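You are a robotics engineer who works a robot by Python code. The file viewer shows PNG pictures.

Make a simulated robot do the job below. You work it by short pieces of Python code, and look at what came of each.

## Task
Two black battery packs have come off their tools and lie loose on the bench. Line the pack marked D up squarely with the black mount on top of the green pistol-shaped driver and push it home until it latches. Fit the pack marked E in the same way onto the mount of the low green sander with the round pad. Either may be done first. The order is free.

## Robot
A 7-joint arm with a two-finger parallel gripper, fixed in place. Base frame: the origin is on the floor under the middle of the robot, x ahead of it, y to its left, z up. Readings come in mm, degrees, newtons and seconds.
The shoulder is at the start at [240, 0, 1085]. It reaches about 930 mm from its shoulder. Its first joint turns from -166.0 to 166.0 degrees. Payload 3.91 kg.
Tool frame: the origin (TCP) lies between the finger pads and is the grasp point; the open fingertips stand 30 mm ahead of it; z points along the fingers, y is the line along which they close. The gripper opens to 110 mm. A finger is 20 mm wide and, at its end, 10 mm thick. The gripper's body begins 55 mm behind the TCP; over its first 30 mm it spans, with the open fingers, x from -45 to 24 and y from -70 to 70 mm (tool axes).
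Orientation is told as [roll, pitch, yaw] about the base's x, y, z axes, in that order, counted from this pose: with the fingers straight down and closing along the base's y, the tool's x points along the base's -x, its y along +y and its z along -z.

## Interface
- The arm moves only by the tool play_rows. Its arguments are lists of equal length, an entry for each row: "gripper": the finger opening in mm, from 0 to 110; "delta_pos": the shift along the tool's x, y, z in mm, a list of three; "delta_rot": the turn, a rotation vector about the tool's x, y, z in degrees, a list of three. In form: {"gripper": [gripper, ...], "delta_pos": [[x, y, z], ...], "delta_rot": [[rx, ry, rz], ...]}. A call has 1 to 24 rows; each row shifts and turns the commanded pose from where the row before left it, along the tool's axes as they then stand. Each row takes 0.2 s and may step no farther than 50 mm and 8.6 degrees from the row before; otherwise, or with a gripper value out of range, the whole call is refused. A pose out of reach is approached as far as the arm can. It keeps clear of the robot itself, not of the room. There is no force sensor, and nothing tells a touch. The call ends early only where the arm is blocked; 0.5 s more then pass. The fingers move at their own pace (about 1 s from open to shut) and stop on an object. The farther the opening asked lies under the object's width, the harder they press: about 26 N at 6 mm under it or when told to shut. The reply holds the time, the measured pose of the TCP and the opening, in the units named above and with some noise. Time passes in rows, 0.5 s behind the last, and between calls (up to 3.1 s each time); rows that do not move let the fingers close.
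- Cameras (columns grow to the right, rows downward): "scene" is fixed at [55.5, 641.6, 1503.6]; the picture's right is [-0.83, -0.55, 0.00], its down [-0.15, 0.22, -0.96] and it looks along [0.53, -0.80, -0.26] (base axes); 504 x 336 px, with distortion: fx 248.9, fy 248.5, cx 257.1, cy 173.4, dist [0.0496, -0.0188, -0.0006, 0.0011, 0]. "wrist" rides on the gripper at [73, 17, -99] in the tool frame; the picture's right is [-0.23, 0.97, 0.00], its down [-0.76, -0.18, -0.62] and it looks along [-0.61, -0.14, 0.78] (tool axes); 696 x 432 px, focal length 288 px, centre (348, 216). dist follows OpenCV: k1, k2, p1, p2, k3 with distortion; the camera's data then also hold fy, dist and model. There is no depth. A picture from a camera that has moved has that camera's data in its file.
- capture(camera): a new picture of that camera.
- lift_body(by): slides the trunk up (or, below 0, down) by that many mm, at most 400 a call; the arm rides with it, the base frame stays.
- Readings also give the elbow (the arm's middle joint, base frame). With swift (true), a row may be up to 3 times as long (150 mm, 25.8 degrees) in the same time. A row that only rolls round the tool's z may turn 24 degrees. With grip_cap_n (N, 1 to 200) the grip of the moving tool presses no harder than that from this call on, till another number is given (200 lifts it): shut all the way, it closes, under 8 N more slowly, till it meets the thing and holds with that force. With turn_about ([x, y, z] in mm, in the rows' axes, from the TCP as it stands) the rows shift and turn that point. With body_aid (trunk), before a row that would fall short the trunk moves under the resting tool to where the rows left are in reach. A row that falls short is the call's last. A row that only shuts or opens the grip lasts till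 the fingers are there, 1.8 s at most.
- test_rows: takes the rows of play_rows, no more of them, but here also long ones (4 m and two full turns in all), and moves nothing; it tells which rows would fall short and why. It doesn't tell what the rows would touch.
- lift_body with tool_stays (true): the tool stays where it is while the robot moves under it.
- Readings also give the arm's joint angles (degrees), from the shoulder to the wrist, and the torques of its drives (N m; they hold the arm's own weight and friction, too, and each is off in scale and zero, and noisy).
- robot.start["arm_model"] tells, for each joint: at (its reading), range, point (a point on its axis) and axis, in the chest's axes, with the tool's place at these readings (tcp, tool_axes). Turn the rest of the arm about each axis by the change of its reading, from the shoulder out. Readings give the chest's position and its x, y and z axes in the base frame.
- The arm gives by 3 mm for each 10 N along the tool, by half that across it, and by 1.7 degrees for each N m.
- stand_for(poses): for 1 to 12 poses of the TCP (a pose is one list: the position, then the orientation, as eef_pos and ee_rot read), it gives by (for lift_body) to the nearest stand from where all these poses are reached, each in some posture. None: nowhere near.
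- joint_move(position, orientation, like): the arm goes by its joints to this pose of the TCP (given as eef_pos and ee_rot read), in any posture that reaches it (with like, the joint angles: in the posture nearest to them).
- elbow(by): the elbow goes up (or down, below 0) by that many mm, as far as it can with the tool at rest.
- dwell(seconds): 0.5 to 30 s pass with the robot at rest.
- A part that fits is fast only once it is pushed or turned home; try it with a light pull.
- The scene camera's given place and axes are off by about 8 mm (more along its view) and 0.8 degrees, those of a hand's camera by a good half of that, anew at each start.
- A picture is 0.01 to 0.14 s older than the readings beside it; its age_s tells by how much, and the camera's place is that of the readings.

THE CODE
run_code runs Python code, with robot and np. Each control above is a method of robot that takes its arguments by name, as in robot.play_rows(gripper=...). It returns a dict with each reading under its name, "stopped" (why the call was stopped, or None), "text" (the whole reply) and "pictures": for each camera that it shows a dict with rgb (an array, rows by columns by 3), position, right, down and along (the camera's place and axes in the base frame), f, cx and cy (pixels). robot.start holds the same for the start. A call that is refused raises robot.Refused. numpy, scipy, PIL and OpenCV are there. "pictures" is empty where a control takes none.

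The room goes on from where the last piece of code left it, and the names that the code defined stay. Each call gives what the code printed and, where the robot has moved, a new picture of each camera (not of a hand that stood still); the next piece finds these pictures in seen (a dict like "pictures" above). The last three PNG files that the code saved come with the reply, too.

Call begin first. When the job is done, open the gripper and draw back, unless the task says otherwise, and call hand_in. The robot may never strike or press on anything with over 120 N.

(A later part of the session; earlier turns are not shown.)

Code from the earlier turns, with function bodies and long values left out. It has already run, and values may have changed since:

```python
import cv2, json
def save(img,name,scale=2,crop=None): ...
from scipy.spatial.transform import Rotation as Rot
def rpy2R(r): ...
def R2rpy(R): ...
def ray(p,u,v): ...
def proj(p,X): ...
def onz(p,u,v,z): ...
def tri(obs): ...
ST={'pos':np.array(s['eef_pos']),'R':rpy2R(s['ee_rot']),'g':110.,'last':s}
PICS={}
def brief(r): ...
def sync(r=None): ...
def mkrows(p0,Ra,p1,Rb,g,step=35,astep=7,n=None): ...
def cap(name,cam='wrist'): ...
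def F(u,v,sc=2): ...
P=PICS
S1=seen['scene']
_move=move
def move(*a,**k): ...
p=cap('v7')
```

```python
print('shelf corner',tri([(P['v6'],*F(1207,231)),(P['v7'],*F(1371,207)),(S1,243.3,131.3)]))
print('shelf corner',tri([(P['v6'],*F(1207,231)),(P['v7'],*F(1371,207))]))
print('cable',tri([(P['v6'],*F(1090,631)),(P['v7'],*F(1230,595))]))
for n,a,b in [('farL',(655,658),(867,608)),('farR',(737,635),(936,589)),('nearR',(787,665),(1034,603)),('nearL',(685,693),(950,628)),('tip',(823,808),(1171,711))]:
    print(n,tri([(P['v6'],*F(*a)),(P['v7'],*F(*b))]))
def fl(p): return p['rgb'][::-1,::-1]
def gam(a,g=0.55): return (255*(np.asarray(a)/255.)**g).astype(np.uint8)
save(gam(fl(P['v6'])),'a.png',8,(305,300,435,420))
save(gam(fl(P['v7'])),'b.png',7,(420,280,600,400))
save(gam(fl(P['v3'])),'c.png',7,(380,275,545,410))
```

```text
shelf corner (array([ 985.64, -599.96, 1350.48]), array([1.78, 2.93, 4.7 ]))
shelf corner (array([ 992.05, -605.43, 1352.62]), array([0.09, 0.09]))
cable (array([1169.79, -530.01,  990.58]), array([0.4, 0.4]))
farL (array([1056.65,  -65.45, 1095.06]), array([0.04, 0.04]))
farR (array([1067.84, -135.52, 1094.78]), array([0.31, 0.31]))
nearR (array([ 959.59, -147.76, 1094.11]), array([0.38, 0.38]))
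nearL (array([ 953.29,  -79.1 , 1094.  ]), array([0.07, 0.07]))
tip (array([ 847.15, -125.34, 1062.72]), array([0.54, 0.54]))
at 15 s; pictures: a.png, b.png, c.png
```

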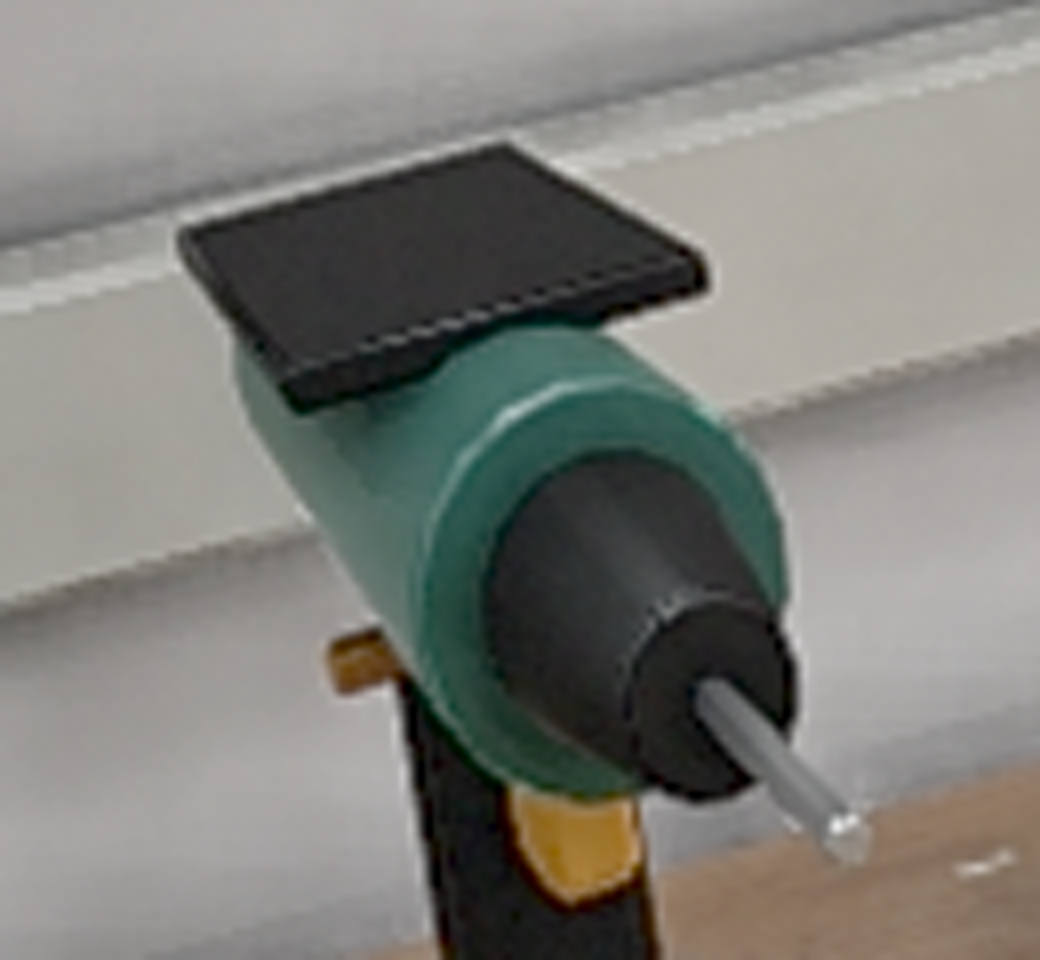

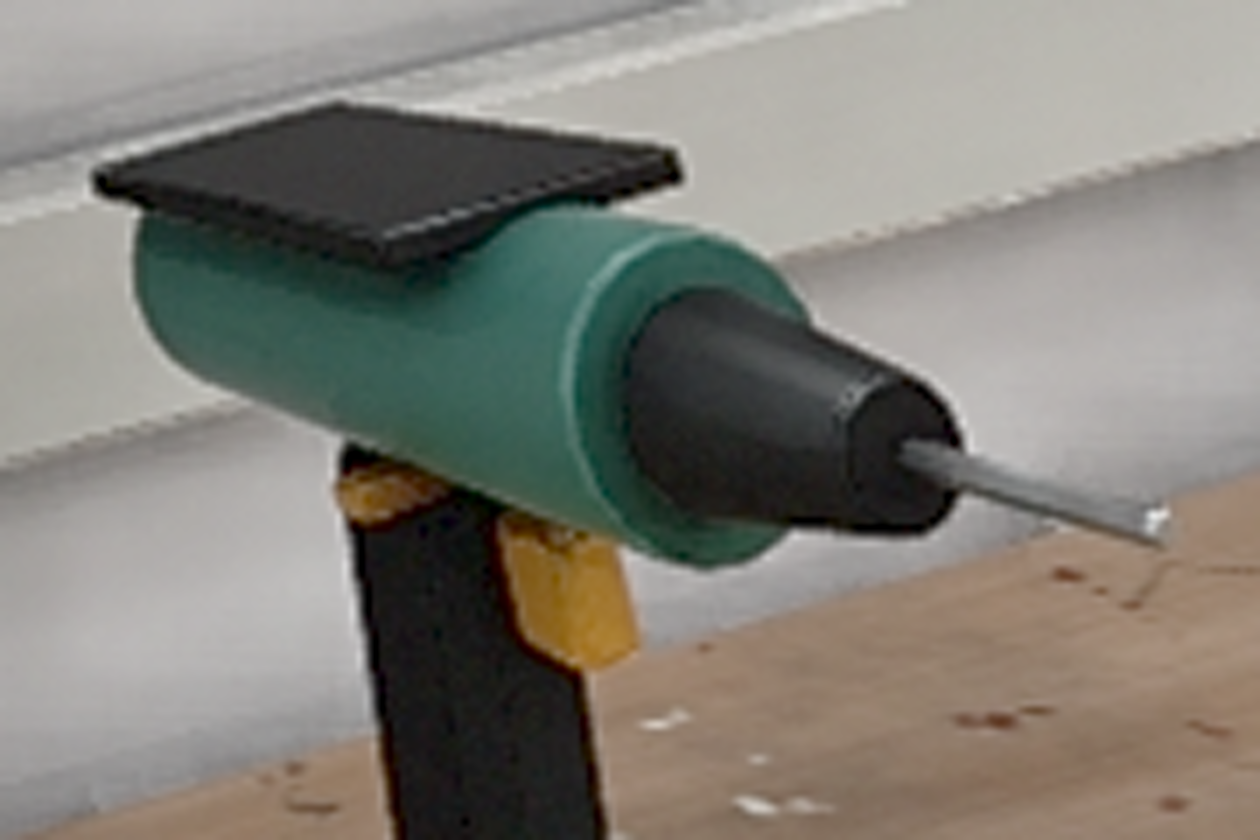

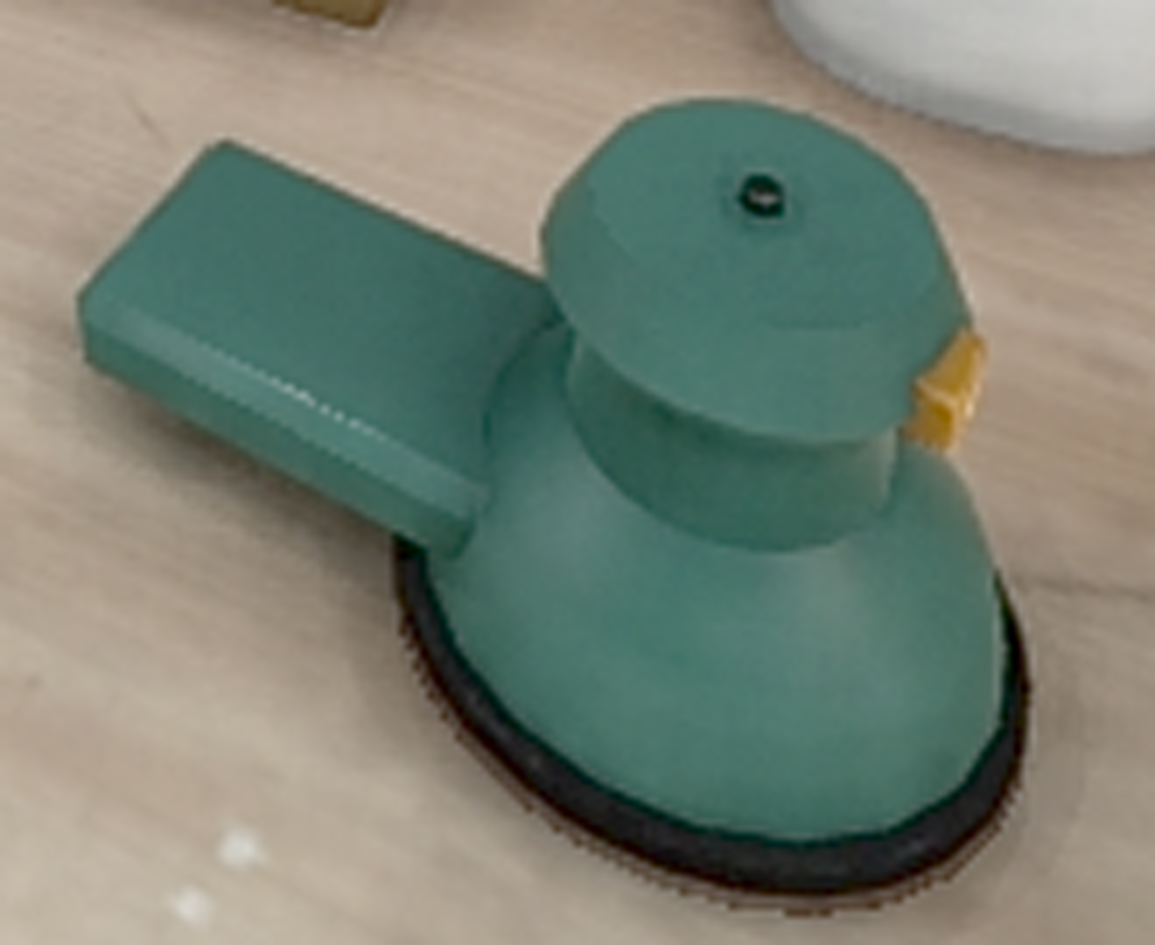

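```python
r=move([640,300,1200],[0,-25,0])
r=move([720,420,1100],[0,0,0])
p=cap('s1');save(gam(fl(p),0.75),'a.png',2)
move([756,470,1100],[0,0,-70],test=True)
move([756,400,1100],[0,0,70],test=True)
r=move([650,430,1020],[0,-25,0])
p=cap('s2');save(gam(fl(p),0.75),'b.png',2)
```

```text
t 17.1 pos [637.8, 300.9, 1201.8] rot [-0.1, -24.9, 0.2] gap 109.9 stopped None
   q [14.4, 120.3, -68.3, 97.3, -81.6, 104.8, -93.4] tau [-1.08, 14.8, 8.5, -3.58, -0.51, -0.02, -0.13] elbow [544.1, -43.1, 1275.7] trunk [-600.0, 82.0]
   err [-2.2  0.9  1.8] ang [-0.09  0.1   0.16]
t 18.8 pos [717.2, 421.5, 1101.9] rot [-0.1, 0.1, 0.2] gap 109.9 stopped None
   q [-13.0, 107.9, -83.0, 53.8, -79.0, 106.1, -110.7] tau [-1.01, 23.28, 7.5, -1.0, -0.05, 0.04, -0.04] elbow [565.2, 111.2, 1199.5] trunk [-600.0, 82.0]
   err [-2.8  1.5  1.9] ang [-0.1  0.1  0.2]
would fall short: row 11 (row 11: the arm is stretched; short by 6.0 mm and 5.0 degrees; the last pose is in reach with the trunk moved by 50.0 mm; with body_aid the robot looks for a place from which the rows are in reach)
would fall short: row 10, 11 (row 10: joint 7 at its end (1 is at the shoulder); short by 4.0 mm and 6.0 degrees; another posture of the arm reaches the last pose; with body_aid the robot looks for a place from which the rows are in reach)
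t 20.0 pos [646.5, 430.9, 1021.7] rot [0.4, -25.0, -0.2] gap 109.9 stopped None
   q [-5.6, 108.3, -89.5, 92.3, -96.5, 92.8, -82.5] tau [-1.26, 18.94, 9.75, -2.64, -0.36, 0.22, -0.13] elbow [576.8, 66.1, 1200.3] trunk [-600.0, 82.0]
   err [-3.5  0.9  1.7] ang [ 0.36 -0.   -0.03]
at 20 s; pictures: scene, wrist, a.png, b.png
```

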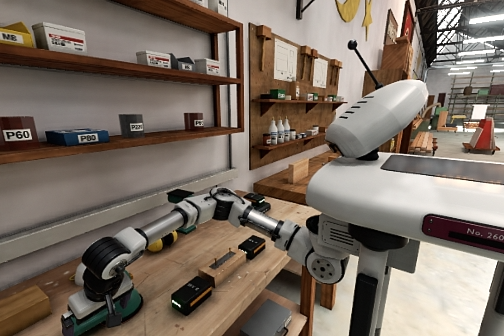

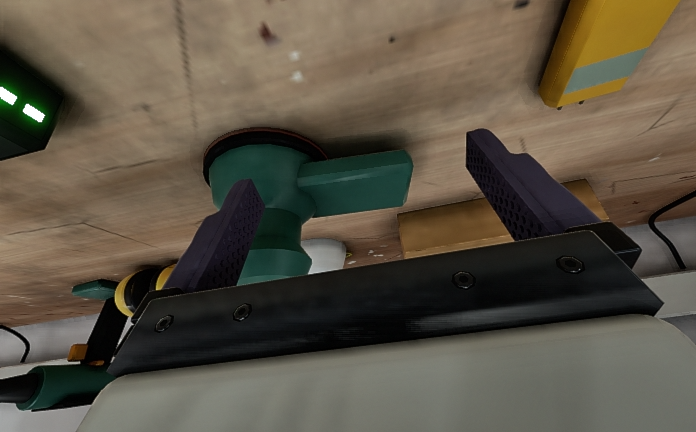

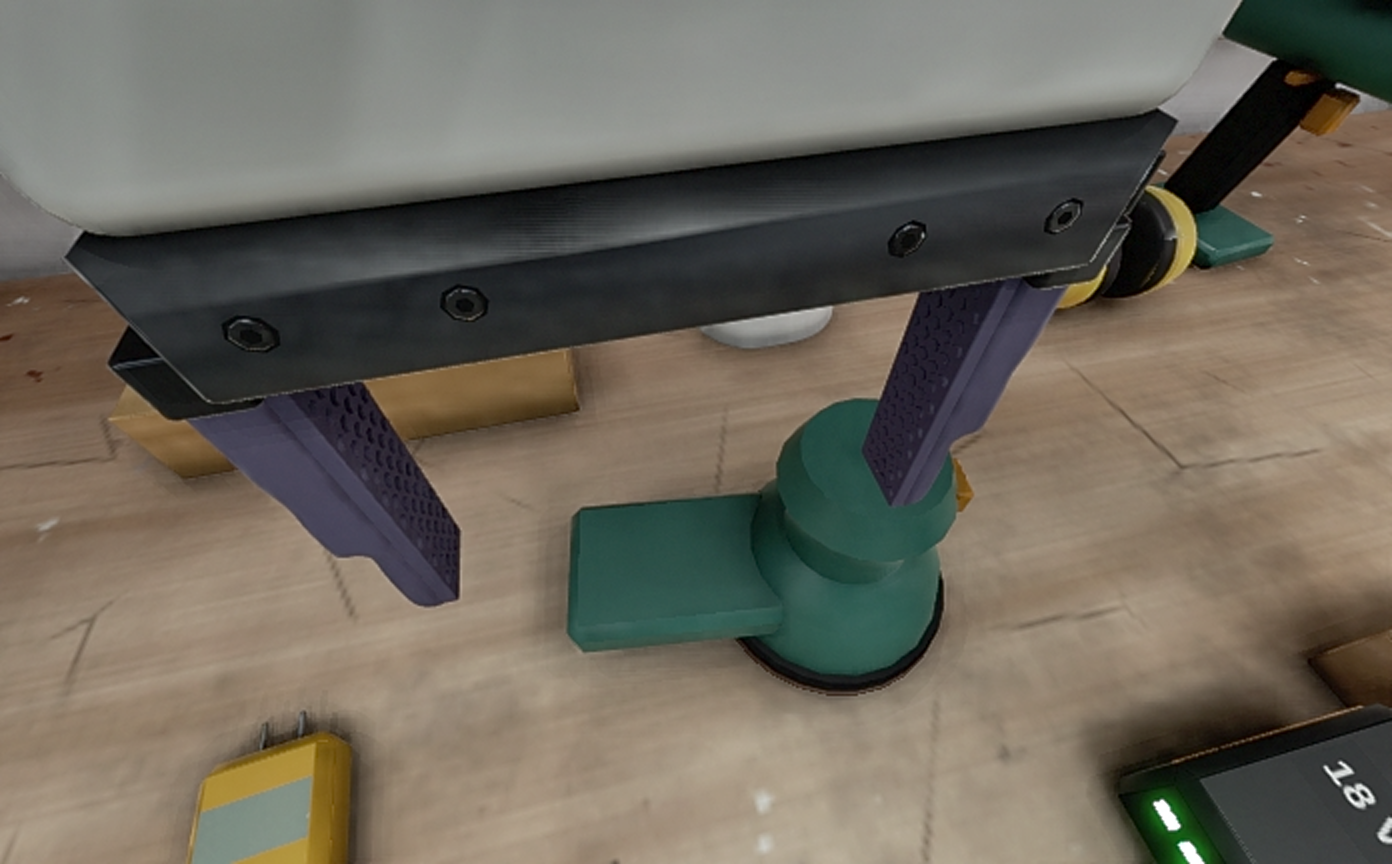

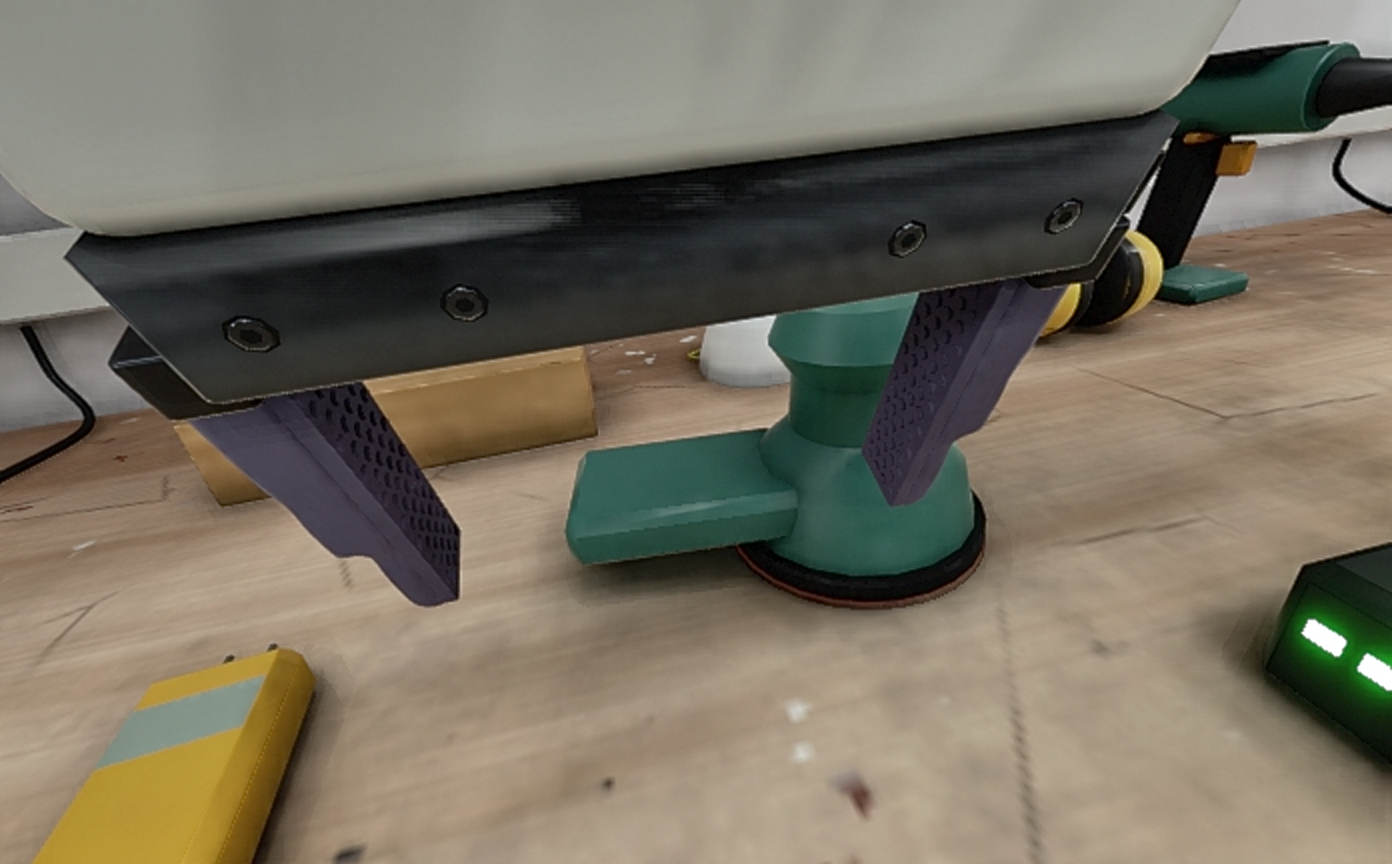

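```python
sync()
r=move([680,440,1100],[0,-10,0])
r=move([730,470,1090],[0,0,-55])
p=cap('s3');save(gam(fl(p),0.75),'a.png',2)
r=move([740,400,1100],[0,0,50])
p=cap('s4');save(gam(fl(p),0.75),'b.png',2)
r=move([590,200,1080],[0,0,60])
p=cap('e1');save(gam(fl(p),0.75),'c.png',2)
```

```text
t 21.1 pos [680.6, 441.7, 1098.4] rot [-0.3, -9.7, 0.0] gap 109.9 stopped None
   q [-11.3, 109.8, -83.8, 67.7, -83.4, 101.5, -100.2] tau [-0.8, 22.04, 8.7, -1.81, -0.21, 0.12, -0.12] elbow [561.6, 99.7, 1208.8] trunk [-600.0, 82.0]
   err [ 0.6  1.7 -1.6] ang [-0.3   0.3  -0.05]
t 23.1 pos [731.2, 469.6, 1087.5] rot [-0.6, -0.2, -55.0] gap 109.9 stopped None
   q [-27.5, 107.3, -88.9, 31.0, -81.6, 105.9, -65.1] tau [-0.8, 25.44, 4.79, -0.8, -0.07, 0.12, -0.12] elbow [526.9, 191.5, 1193.3] trunk [-600.0, 82.0]
   err [ 1.2 -0.4 -2.5] ang [-0.51  0.38 -0.  ]
t 26.8 pos [740.9, 400.0, 1097.5] rot [-0.3, 0.4, 50.2] gap 109.9 stopped None
   q [-11.4, 107.1, -82.2, 52.0, -81.0, 106.9, -164.3] tau [-1.82, 23.83, 6.93, -1.28, -0.01, 0.25, -0.08] elbow [571.7, 101.9, 1195.8] trunk [-600.0, 82.0]
   err [ 0.9  0.  -2.5] ang [-0.5   0.03  0.2 ]
t 28.8 pos [592.0, 199.9, 1078.0] rot [-0.2, 0.3, 59.9] gap 109.9 stopped None
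   q [30.4, 104.7, -68.2, 114.1, -67.2, 103.4, -150.8] tau [-1.59, 15.5, 8.53, -2.95, 0.08, 0.22, -0.13] elbow [555.8, -144.2, 1191.5] trunk [-600.0, 82.0]
   err [ 2.  -0.1 -2. ] ang [-0.36 -0.02 -0.1 ]
at 29 s; pictures: scene, wrist, a.png, b.png, c.png
```

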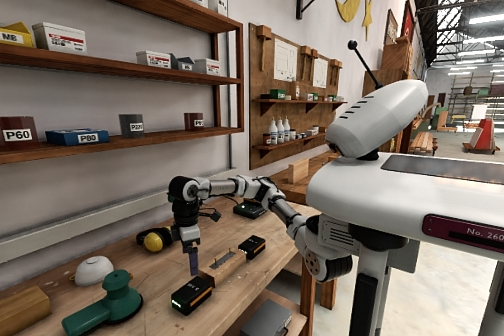

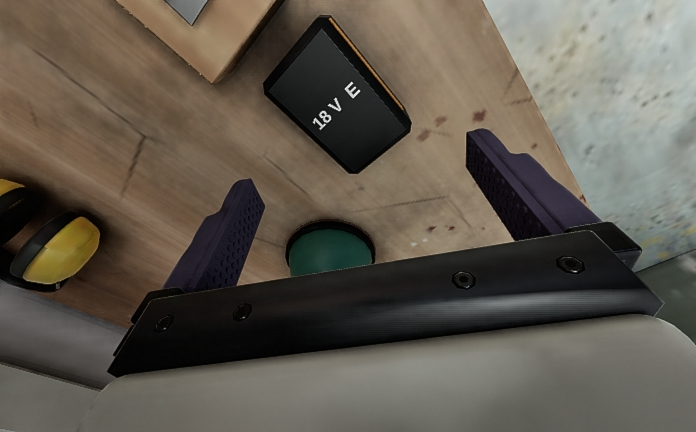

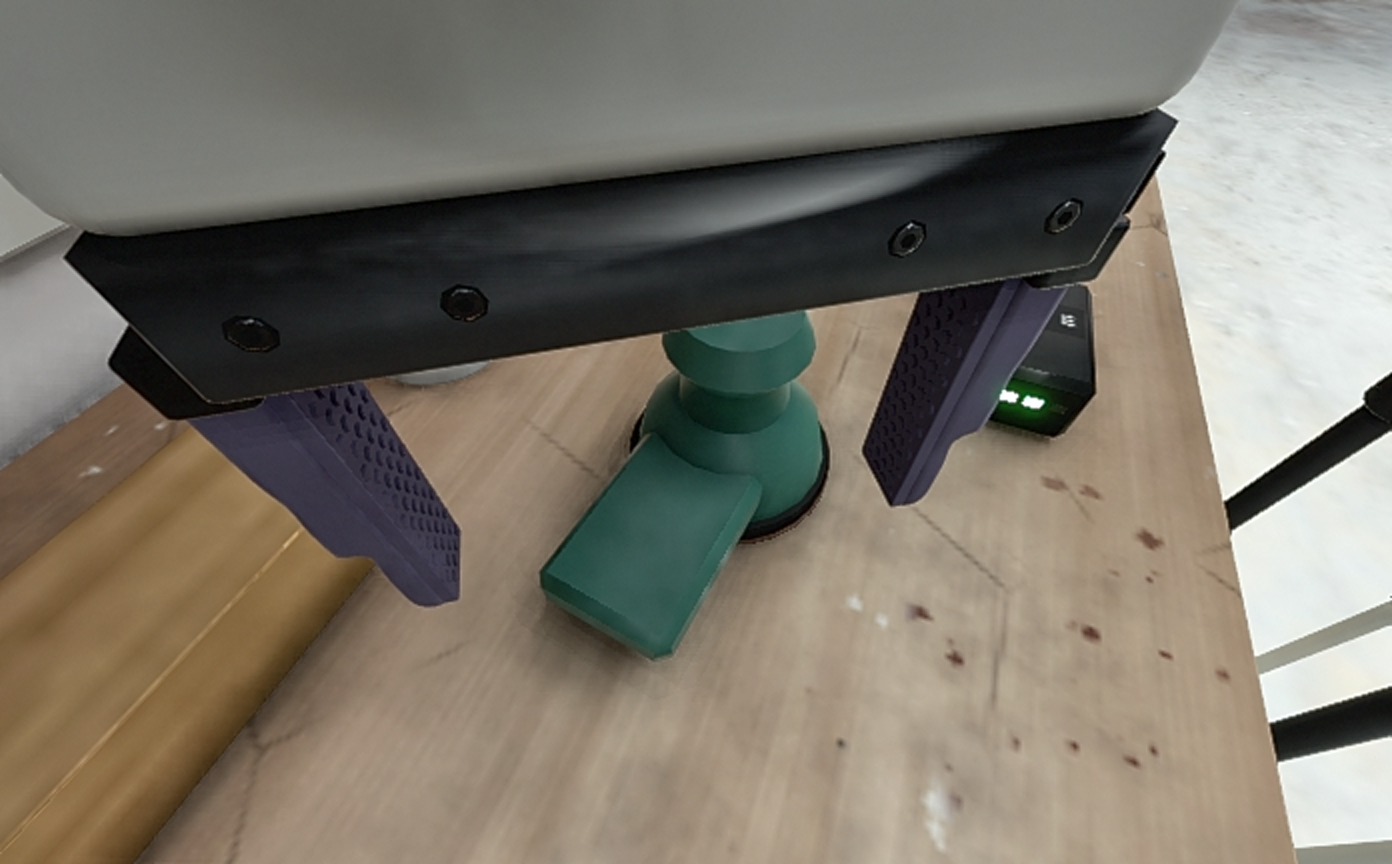

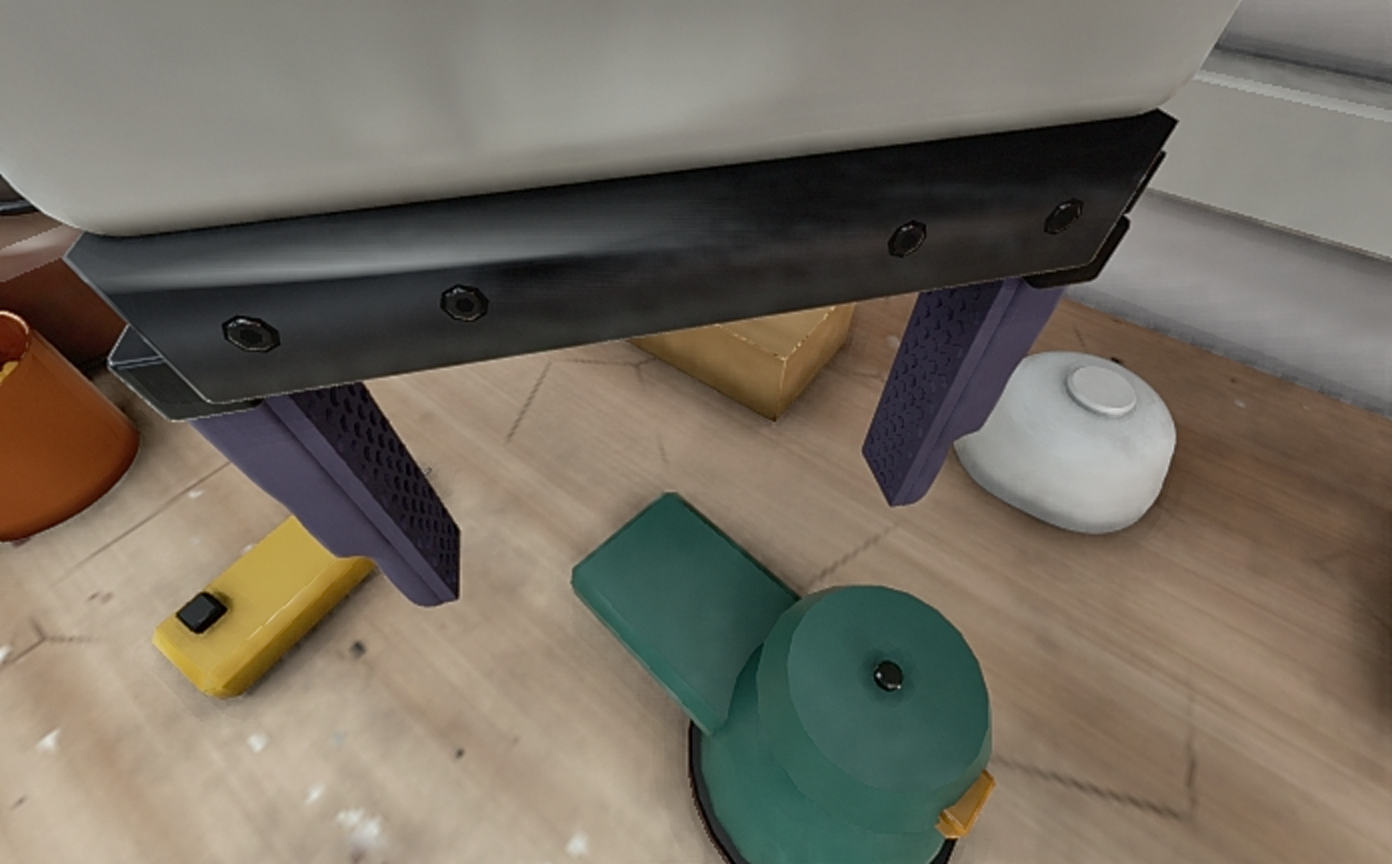

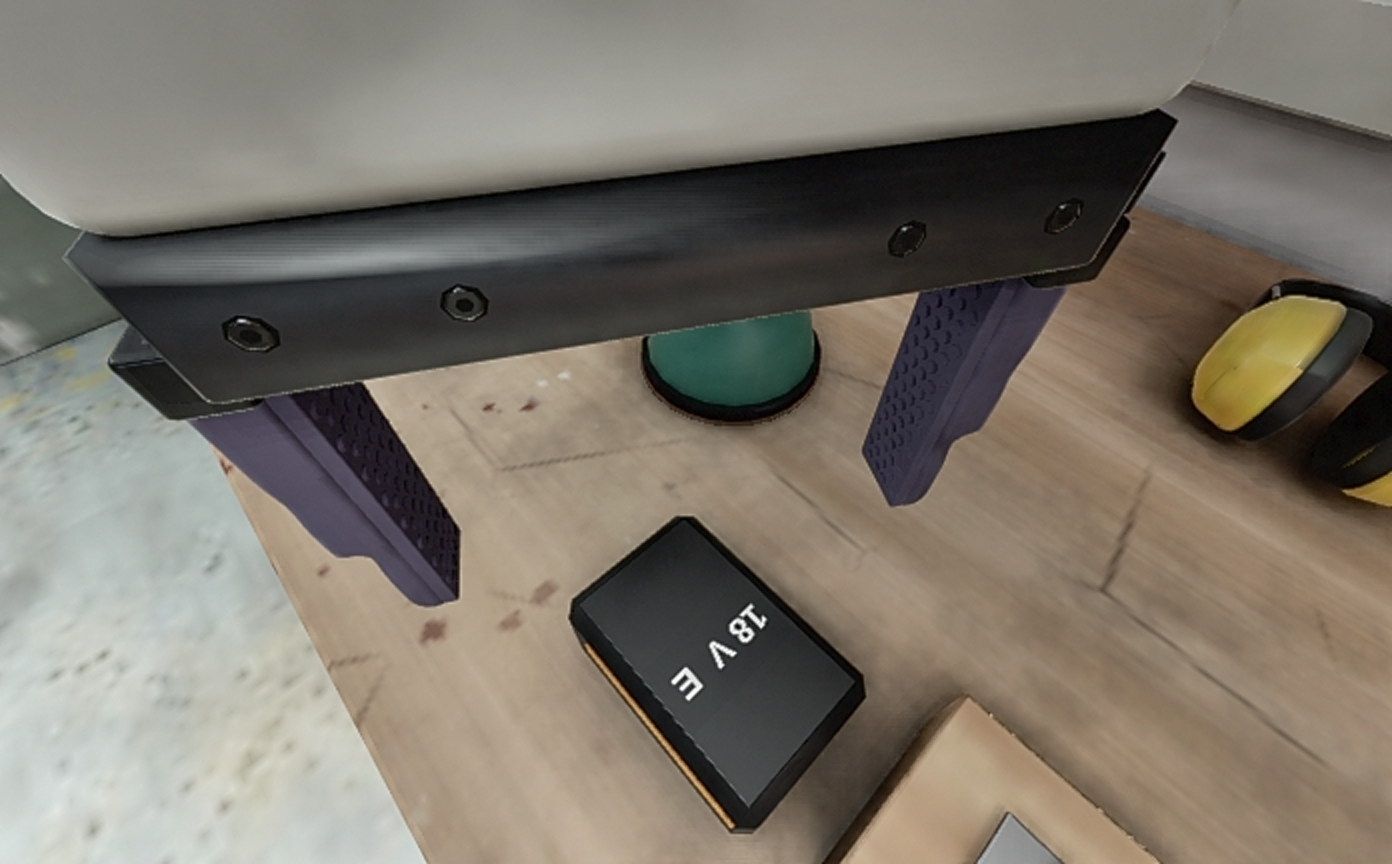

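```python
r=move([590,210,1080],[0,0,0]);p=cap('e2')
r=move([580,230,1080],[0,0,-70]);p=cap('e3');save(gam(fl(p),0.75),'a.png',2)
r=move([520,200,1040],[0,-20,0]);p=cap('e4');save(gam(fl(p),0.75),'b.png',2)
r=move([560,100,1100],[0,0,0]);
r=move([570,-120,1080],[0,0,0]);p=cap('d1');save(gam(fl(p),0.75),'c.png',2)
move([590,-150,1080],[0,-20,90],test=True)
```

```text
t 31.0 pos [590.3, 209.8, 1079.0] rot [-0.3, 0.0, -0.2] gap 109.9 stopped None
   q [31.2, 111.7, -72.5, 113.2, -63.1, 96.7, -93.0] tau [-0.72, 14.76, 8.91, -3.54, 0.03, 0.19, -0.12] elbow [538.3, -143.3, 1228.2] trunk [-600.0, 82.0]
   err [ 0.3 -0.2 -1. ] ang [-0.3  0.  -0.2]
t 33.6 pos [580.1, 230.6, 1079.3] rot [-0.3, -0.1, -70.0] gap 109.9 stopped None
   q [28.0, 112.3, -72.9, 112.6, -62.5, 96.2, -20.5] tau [-1.48, 15.01, 8.63, -3.71, 0.02, 0.06, -0.14] elbow [546.4, -125.6, 1230.1] trunk [-600.0, 82.0]
   err [ 0.1  0.6 -0.7] ang [-0.2   0.25 -0.  ]
t 36.2 pos [521.6, 199.7, 1040.8] rot [-0.3, -19.9, 0.3] gap 109.9 stopped None
   q [31.0, 107.6, -67.4, 137.4, -80.4, 98.4, -71.6] tau [-1.4, 12.39, 7.51, -4.0, -0.28, 0.17, -0.11] elbow [548.3, -148.2, 1207.4] trunk [-600.0, 82.0]
   err [ 1.6 -0.3  0.8] ang [-0.28  0.1   0.2 ]
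t 37.6 pos [561.7, 99.1, 1101.6] rot [-0.3, 0.1, 0.4] gap 109.9 stopped None
   q [48.7, 105.4, -60.0, 123.4, -59.5, 105.0, -97.4] tau [-1.49, 14.05, 7.32, -3.55, -0.08, 0.12, -0.05] elbow [492.2, -236.2, 1197.0] trunk [-600.0, 82.0]
   err [ 1.7 -0.9  1.6] ang [-0.3  0.1  0.4]
t 39.4 pos [571.5, -117.4, 1082.1] rot [0.0, 0.2, 0.2] gap 109.9 stopped None
   q [85.8, 106.7, -64.6, 123.0, -61.7, 101.1, -136.6] tau [-1.08, 13.76, 7.98, -3.49, -0.06, 0.23, -0.13] elbow [296.5, -338.7, 1200.3] trunk [-600.0, 82.0]
   err [1.5 2.6 2.1] ang [-0.   0.2  0.2]
would fall short: row 7, 8, 9, 10, 11, 12, 13, 14 (row 7: joint 6, 7 at its end (1 is at the shoulder); short by 3.0 mm and 5.0 degrees; another posture of the arm reaches the last pose; with body_aid the robot looks for a place from which the rows are in reach)
at 39 s; pictures: scene, wrist, a.png, b.png, c.png
```

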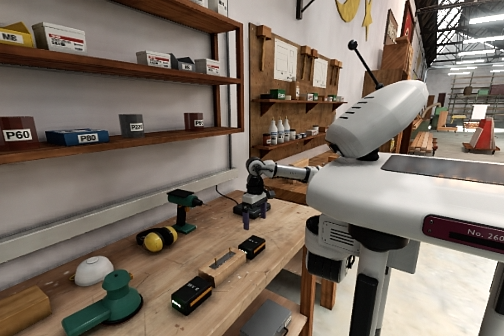

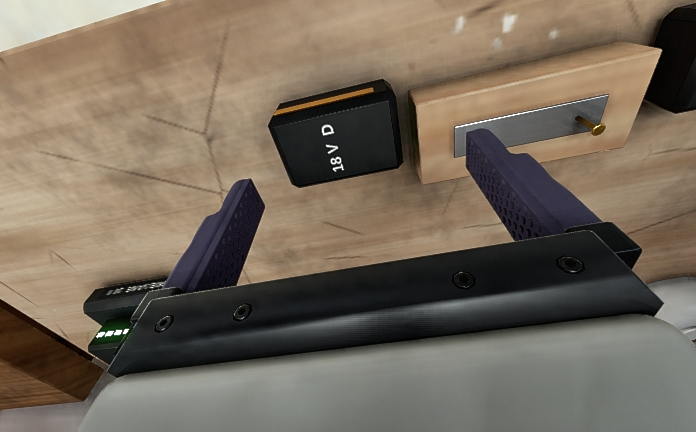

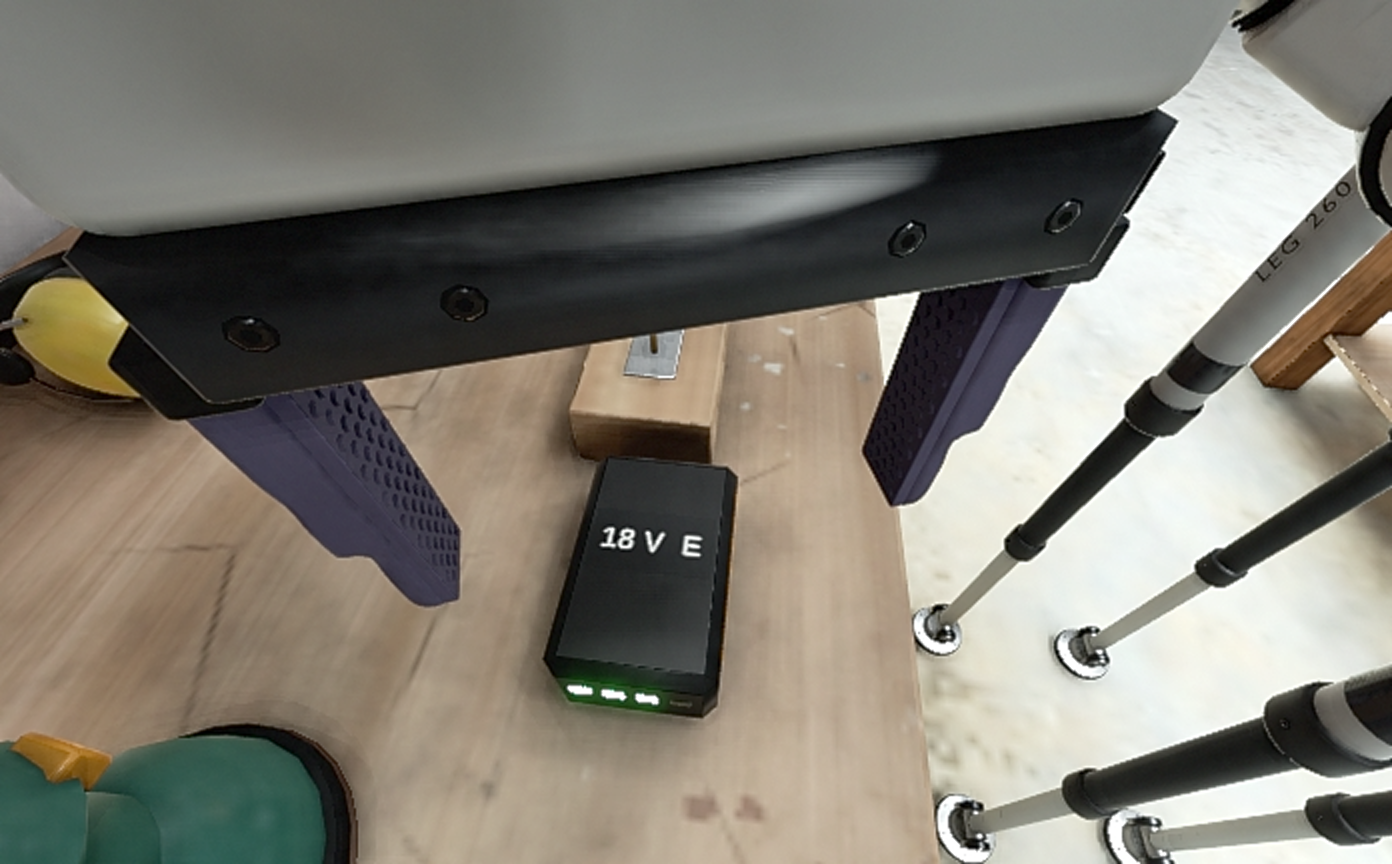

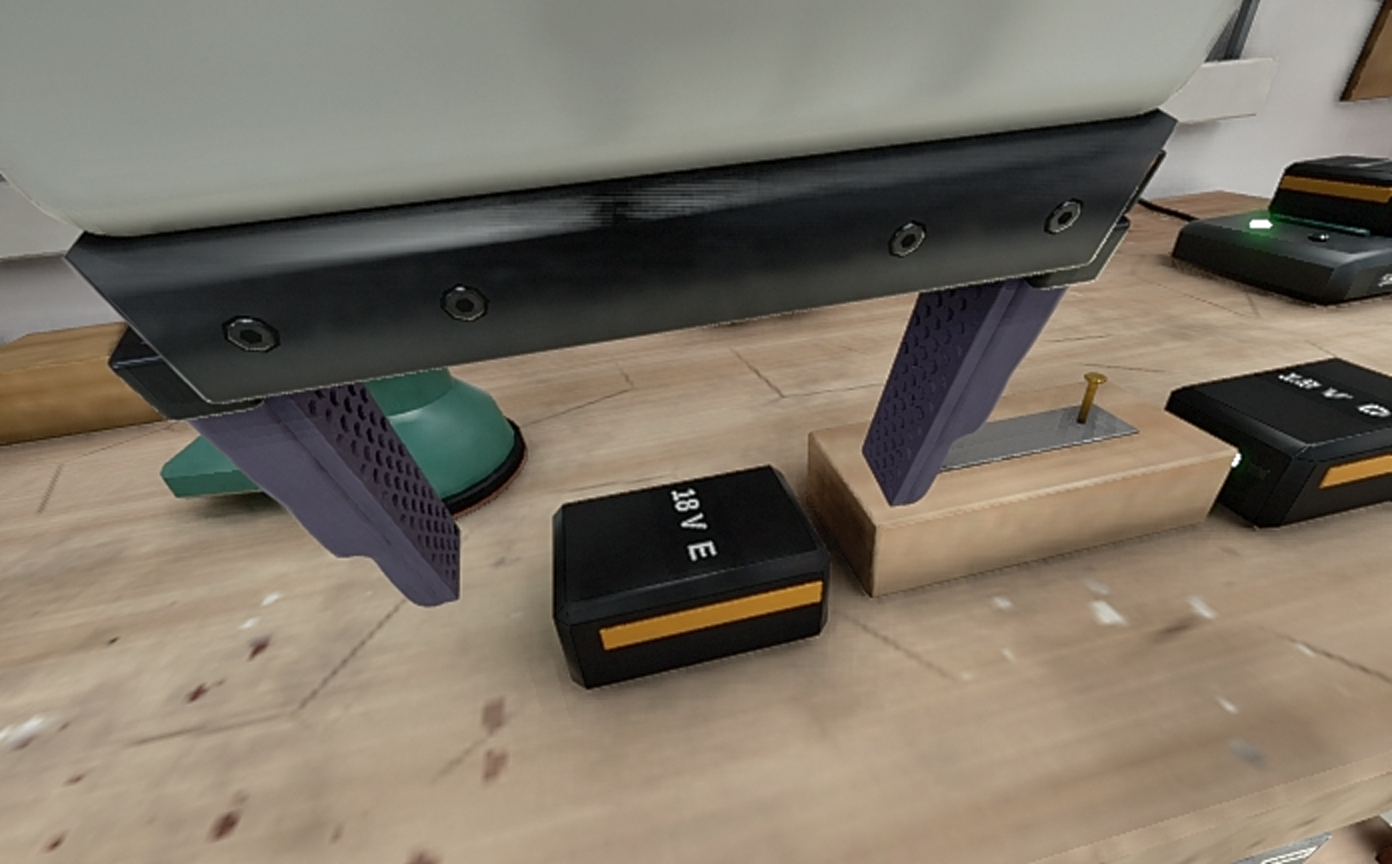

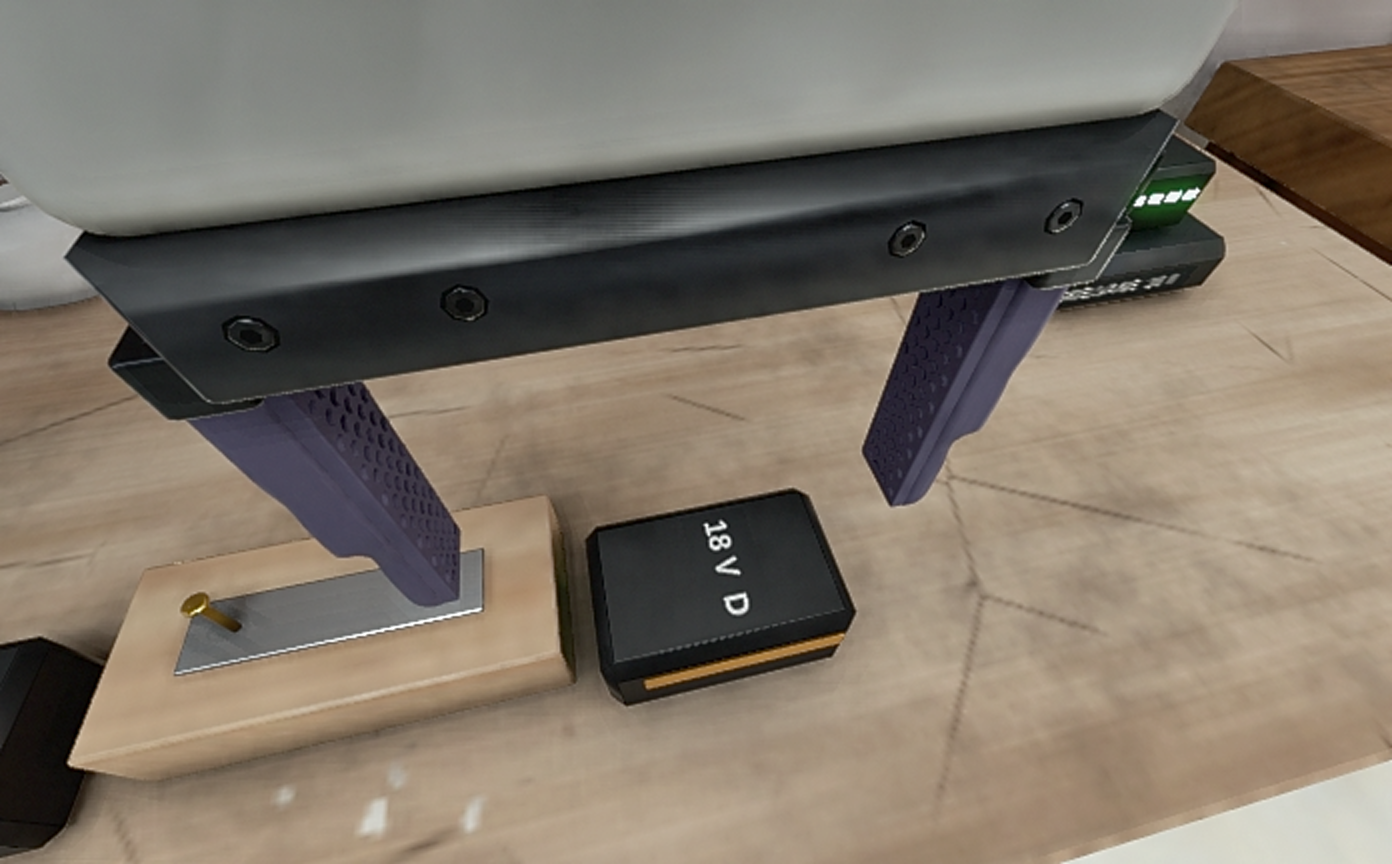

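```python
from scipy.optimize import least_squares
# mask of the gripper (in flipped 2x coordinates)
mk=np.full((864,1392),255,np.uint8)
cv2.fillPoly(mk,[np.array([(0,0),(1260,0),(1195,120),(1140,260),(1075,300),(990,445),(930,520),(880,520),(850,450),(900,310),(380,390),(475,520),(475,615),(410,620),(325,565),(180,435),(95,375),(50,260),(0,210)])],0)
MASK=cv2.resize(mk,(696,432),interpolation=cv2.INTER_NEAREST)[::-1,::-1].copy()
def Rc(p):
    M=np.stack([p['right'],p['down'],p['along']],1);U,_,Vt=np.linalg.svd(M);return U@Vt
CAL={'r':np.zeros(3),'t':np.zeros(3),'f':1.0}
def cor(p,cal=None,dv=None):
    cal=cal or CAL
    R=Rc(p);q=dict(p);pos=p['position']+R@cal['t'];R=R@Rot.from_rotvec(cal['r']).as_matrix()
    if dv is not None: R=Rot.from_rotvec(dv[:3]).as_matrix()@R;pos=pos+dv[3:]
    q.update(position=pos,right=R[:,0],down=R[:,1],along=R[:,2],f=p['f']*cal['f']);return q
def ortho(p,z,x0,x1,y0,y1,res=1.0,img=None):
    xs=np.arange(x1,x0,-res);ys=np.arange(y1,y0,-res)
    X,Y=np.meshgrid(xs,ys,indexing='ij');W=np.stack([X.ravel(),Y.ravel(),np.full(X.size,z)],1)
    uv=proj(p,W).astype(np.float32).reshape(X.shape+(2,))
    dep=((W-p['position'])@p['along']).reshape(X.shape)
    im=cv2.remap(p['rgb'] if img is None else img,uv[...,0],uv[...,1],cv2.INTER_CUBIC)
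    m=cv2.remap(MASK,uv[...,0],uv[...,1],cv2.INTER_NEAREST)*(dep>20)
    return im,m.astype(np.uint8),dep
def woodmask(p):
    a=p['rgb'].astype(int);m=((a[...,0]>a[...,2]+8)&(a[...,0]>50)&(a[...,0]-a[...,2]<0.55*a[...,0]+25)).astype(np.uint8)
    return m
names=['v1','v2','v3','v4','v5','s1','s2','s3','s4','e1','e2','e3','e4','d1']
BOX=(470,1000,-450,750);ZB=893
def gettracks(names,views,ZB,srch=12,thr=0.75):
    O={}
    for n in names:
        im,m,dep=ortho(views[n],ZB,*BOX)
        g=cv2.cvtColor(im,cv2.COLOR_RGB2GRAY).astype(np.float32)
        g=np.log(g+10);g=cv2.GaussianBlur(g,(0,0),1.2)-cv2.GaussianBlur(g,(0,0),7)
        wm,_,_=ortho(views[n],ZB,*BOX,img=cv2.morphologyEx(woodmask(views[n]),cv2.MORPH_CLOSE,np.ones((7,7)))*255)
        m=((m>0)&(wm>128)&(dep<520)).astype(np.uint8)
        # cut out the wooden things that stand on the bench
        for box in [(560,680,-70,140,893,975),(880,1000,380,640,893,950)]:
            C=np.array([[x,y,z] for x in box[:2] for y in box[2:4] for z in box[4:]],float)
            o=views[n]['position'];G=o+(C-o)*((ZB-o[2])/(C[:,2]-o[2]))[:,None]
            h=cv2.convexHull(np.stack([BOX[3]-G[:,1],BOX[1]-G[:,0]],1).astype(np.int32));cv2.fillConvexPoly(m,h,0)
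        m=cv2.erode(m,np.ones((37,37)))
        O[n]=(g,m,dep)
    H=14;tracks=[];used=np.zeros_like(m)
    for n in sorted(names,key=lambda n:views[n]['position'][2]):
        g,m,dep=O[n]
        c=cv2.goodFeaturesToTrack(g,60,0.03,14,mask=(m*(used==0)*(dep<380)).astype(np.uint8),blockSize=9)
        if c is None: continue
        for u,v in c[:,0].astype(int):
            if min(u,v)<H+srch+1 or v>g.shape[0]-H-srch-2 or u>g.shape[1]-H-srch-2: continue
            T=g[v-H:v+H+1,u-H:u+H+1];tr={n:(u,v)}
            for k in names:
                if k==n or not O[k][1][v,u]: continue
                rr=cv2.matchTemplate(O[k][0][v-H-srch:v+H+srch+1,u-H-srch:u+H+srch+1],T,cv2.TM_CCOEFF_NORMED)
                _,mx,_,(i,j)=cv2.minMaxLoc(rr)
                if mx<thr or i in(0,2*srch) or j in(0,2*srch): continue
                di=0.5*(rr[j,i-1]-rr[j,i+1])/(rr[j,i-1]-2*rr[j,i]+rr[j,i+1]);dj=0.5*(rr[j-1,i]-rr[j+1,i])/(rr[j-1,i]-2*rr[j,i]+rr[j+1,i])
                tr[k]=(u+i-srch+di,v+j-srch+dj)
            if len(tr)>=2:
                cv2.circle(used,(int(u),int(v)),10,1,-1)
                tracks.append({k:proj(views[k],np.array([BOX[1]-b,BOX[3]-a,ZB]))[0] for k,(a,b) in tr.items()})
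    return tracks
tracks=gettracks(names,{n:cor(P[n]) for n in names},ZB)
print(len(tracks),sum(len(t) for t in tracks),{n:sum(n in t for t in tracks) for n in names})
def calib(tracks,names,usef=False):
    idx={n:(np.array([i for i,t in enumerate(tracks) if n in t],int),np.array([t[n] for t in tracks if n in t]).reshape(-1,2)) for n in names}
    def res(x):
        cal={'r':x[:3]/1000,'t':x[3:6],'f':1+x[7]/1000};z=x[6];S=np.zeros((len(tracks),2));Wt=np.zeros(len(tracks));V={}
        for k,n in enumerate(names):
            dv=x[10+6*k:16+6*k].copy();dv[:3]/=1000
            q=cor(P[n],cal,dv);V[n]=q;I,uv=idx[n]
            d=q['along']+np.outer((uv[:,0]-q['cx'])/q['f'],q['right'])+np.outer((uv[:,1]-q['cy'])/q['f'],q['down'])
            t=(z-q['position'][2])/d[:,2];X=q['position']+d*t[:,None];w=1/t**2
            S[I]+=X[:,:2]*w[:,None];Wt[I]+=w
        X=np.c_[S/Wt[:,None],np.full(len(tracks),z)]
        out=[((proj(V[n],X[idx[n][0]])-idx[n][1])/0.4).ravel() for n in names if len(idx[n][0])]
        pr=x[10:].reshape(-1,6)
        return np.concatenate(out+[x[:3]/8,x[3:6]/4,[x[7]/(3 if usef else 0.01),x[8],x[9]],(pr[:,:3]/1.5).ravel(),(pr[:,3:]/0.4).ravel()])
    x0=np.zeros(10+6*len(names));x0[6]=ZB
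    sol=least_squares(res,x0,loss='soft_l1',f_scale=1.5,max_nfev=60)
    x=sol.x;cov=np.linalg.inv(sol.jac.T@sol.jac)
    print('rot mrad',x[:3],'t',x[3:6],'z',x[6],'f',x[7],'sd',np.sqrt(np.diag(cov))[:8],'med res px',np.median(np.abs(sol.fun[:-6*len(names)-9]))*0.4)
    return x
x=calib(tracks,names)
print(x[10:].reshape(-1,6))
```

```text
186 691 {'v1': 62, 'v2': 33, 'v3': 32, 'v4': 98, 'v5': 59, 's1': 74, 's2': 64, 's3': 22, 's4': 13, 'e1': 42, 'e2': 45, 'e3': 30, 'e4': 41, 'd1': 76}
rot mrad [-0.92  2.34  4.17] t [-4.01  1.45 -5.1 ] z 900.0441075861876 f 0.00013304890621085045 sd [0.83 0.8  0.79 0.31 0.66 0.67 0.85 0.01] med res px 0.07513654669465097
[[-0.27  0.39 -0.41 -0.11 -0.29 -0.29]
 [ 0.3  -1.61  1.52 -0.02  0.37  0.41]
 [-0.02 -1.28 -1.73  0.03 -0.31  0.4 ]
 [-0.45  0.34  2.15 -0.11  0.07  0.12]
 [ 1.15  0.12  0.97 -0.08  0.33  0.12]
 [ 0.75  2.56  1.73 -0.15  0.22 -0.23]
 [ 0.49 -0.91 -0.42  0.16  0.44 -0.16]
 [ 0.49 -0.36  0.19 -0.18 -0.22 -0.67]
 [-1.48 -0.46 -0.44 -0.05 -0.17  0.39]
 [-0.4  -0.48  0.11  0.08 -0.35  0.32]
 [ 0.34 -0.52 -1.35  0.39 -0.18 -0.01]
 [-2.21  0.43 -1.12 -0.18 -0.17  0.28]
 [ 0.06 -0.3   0.23  0.12  0.58 -0.17]
 [ 0.6   0.99 -0.72  0.15 -0.12 -1.08]]
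at 39 s; pictures: none, as the robot has not moved
```

```python
CAL.update(r=x[:3]/1000,t=x[3:6].copy());ZB=900
tracks=gettracks(names,{n:cor(P[n]) for n in names},ZB,srch=5,thr=0.75)
x=calib(tracks,names)
CAL.update(r=x[:3]/1000,t=x[3:6].copy())
V={}
for k,n in enumerate(names):
    dv=x[10+6*k:16+6*k].copy();dv[:3]/=1000;V[n]=cor(P[n],CAL,dv)
for n in P:
    if n not in V: V[n]=cor(P[n])
def grid(im,x0,x1,y0,y1,res,st=10):
    im=np.ascontiguousarray(im)
    for X in range(int(np.ceil(x0/st))*st,int(x1)+1,st):
        v=int(round((x1-X)/res));cv2.line(im,(0,v),(12,v),(255,0,0),1)
        if X%20==0: cv2.putText(im,str(X),(14,v+4),0,0.4,(255,255,0),1)
    for Y in range(int(np.ceil(y0/st))*st,int(y1)+1,st):
        u=int(round((y1-Y)/res));cv2.line(im,(u,0),(u,12),(255,0,0),1)
        if Y%20==0: cv2.putText(im,str(Y),(u-12,24),0,0.4,(255,255,0),1)
    return im
print('E top corners')
for nm,obs in dict(
 a=[('e1',(579,604)),('e3',(704,675)),('e4',(566,598))],
 b=[('e1',(686,518)),('e3',(560,656)),('e4',(563,506))],
 c=[('e1',(856,681)),('e3',(609,460)),('e4',(770,466))],
 d=[('e1',(748,804)),('e3',(726,468)),('e4',(817,546))]).items():
    print(nm,tri([(V[n],*F(*uv)) for n,uv in obs]))
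save(gam(fl(P['e4']),0.45),'a.png',8,(265,220,425,355))
save(gam(fl(P['e3']),0.45),'b.png',7,(260,215,385,370))
save(gam(fl(P['e1']),0.45),'c.png',6,(275,250,445,425))
```

```text
rot mrad [-0.95  2.15  4.25] t [-3.97  1.46 -4.99] z 899.9531981156473 f 0.00019337785316486496 sd [0.73 0.77 0.76 0.3  0.63 0.65 0.83 0.01] med res px 0.06477844642066088
E top corners
a (array([570.53, 241.93, 950.37]), array([0.58, 0.65, 0.64]))
b (array([629.08, 241.74, 948.81]), array([1.36, 1.21, 0.42]))
c (array([629.41, 144.33, 948.32]), array([0.49, 0.83, 0.76]))
d (array([570.09, 144.96, 951.06]), array([0.56, 0.13, 0.65]))
at 39 s; pictures: a.png, b.png, c.png
```

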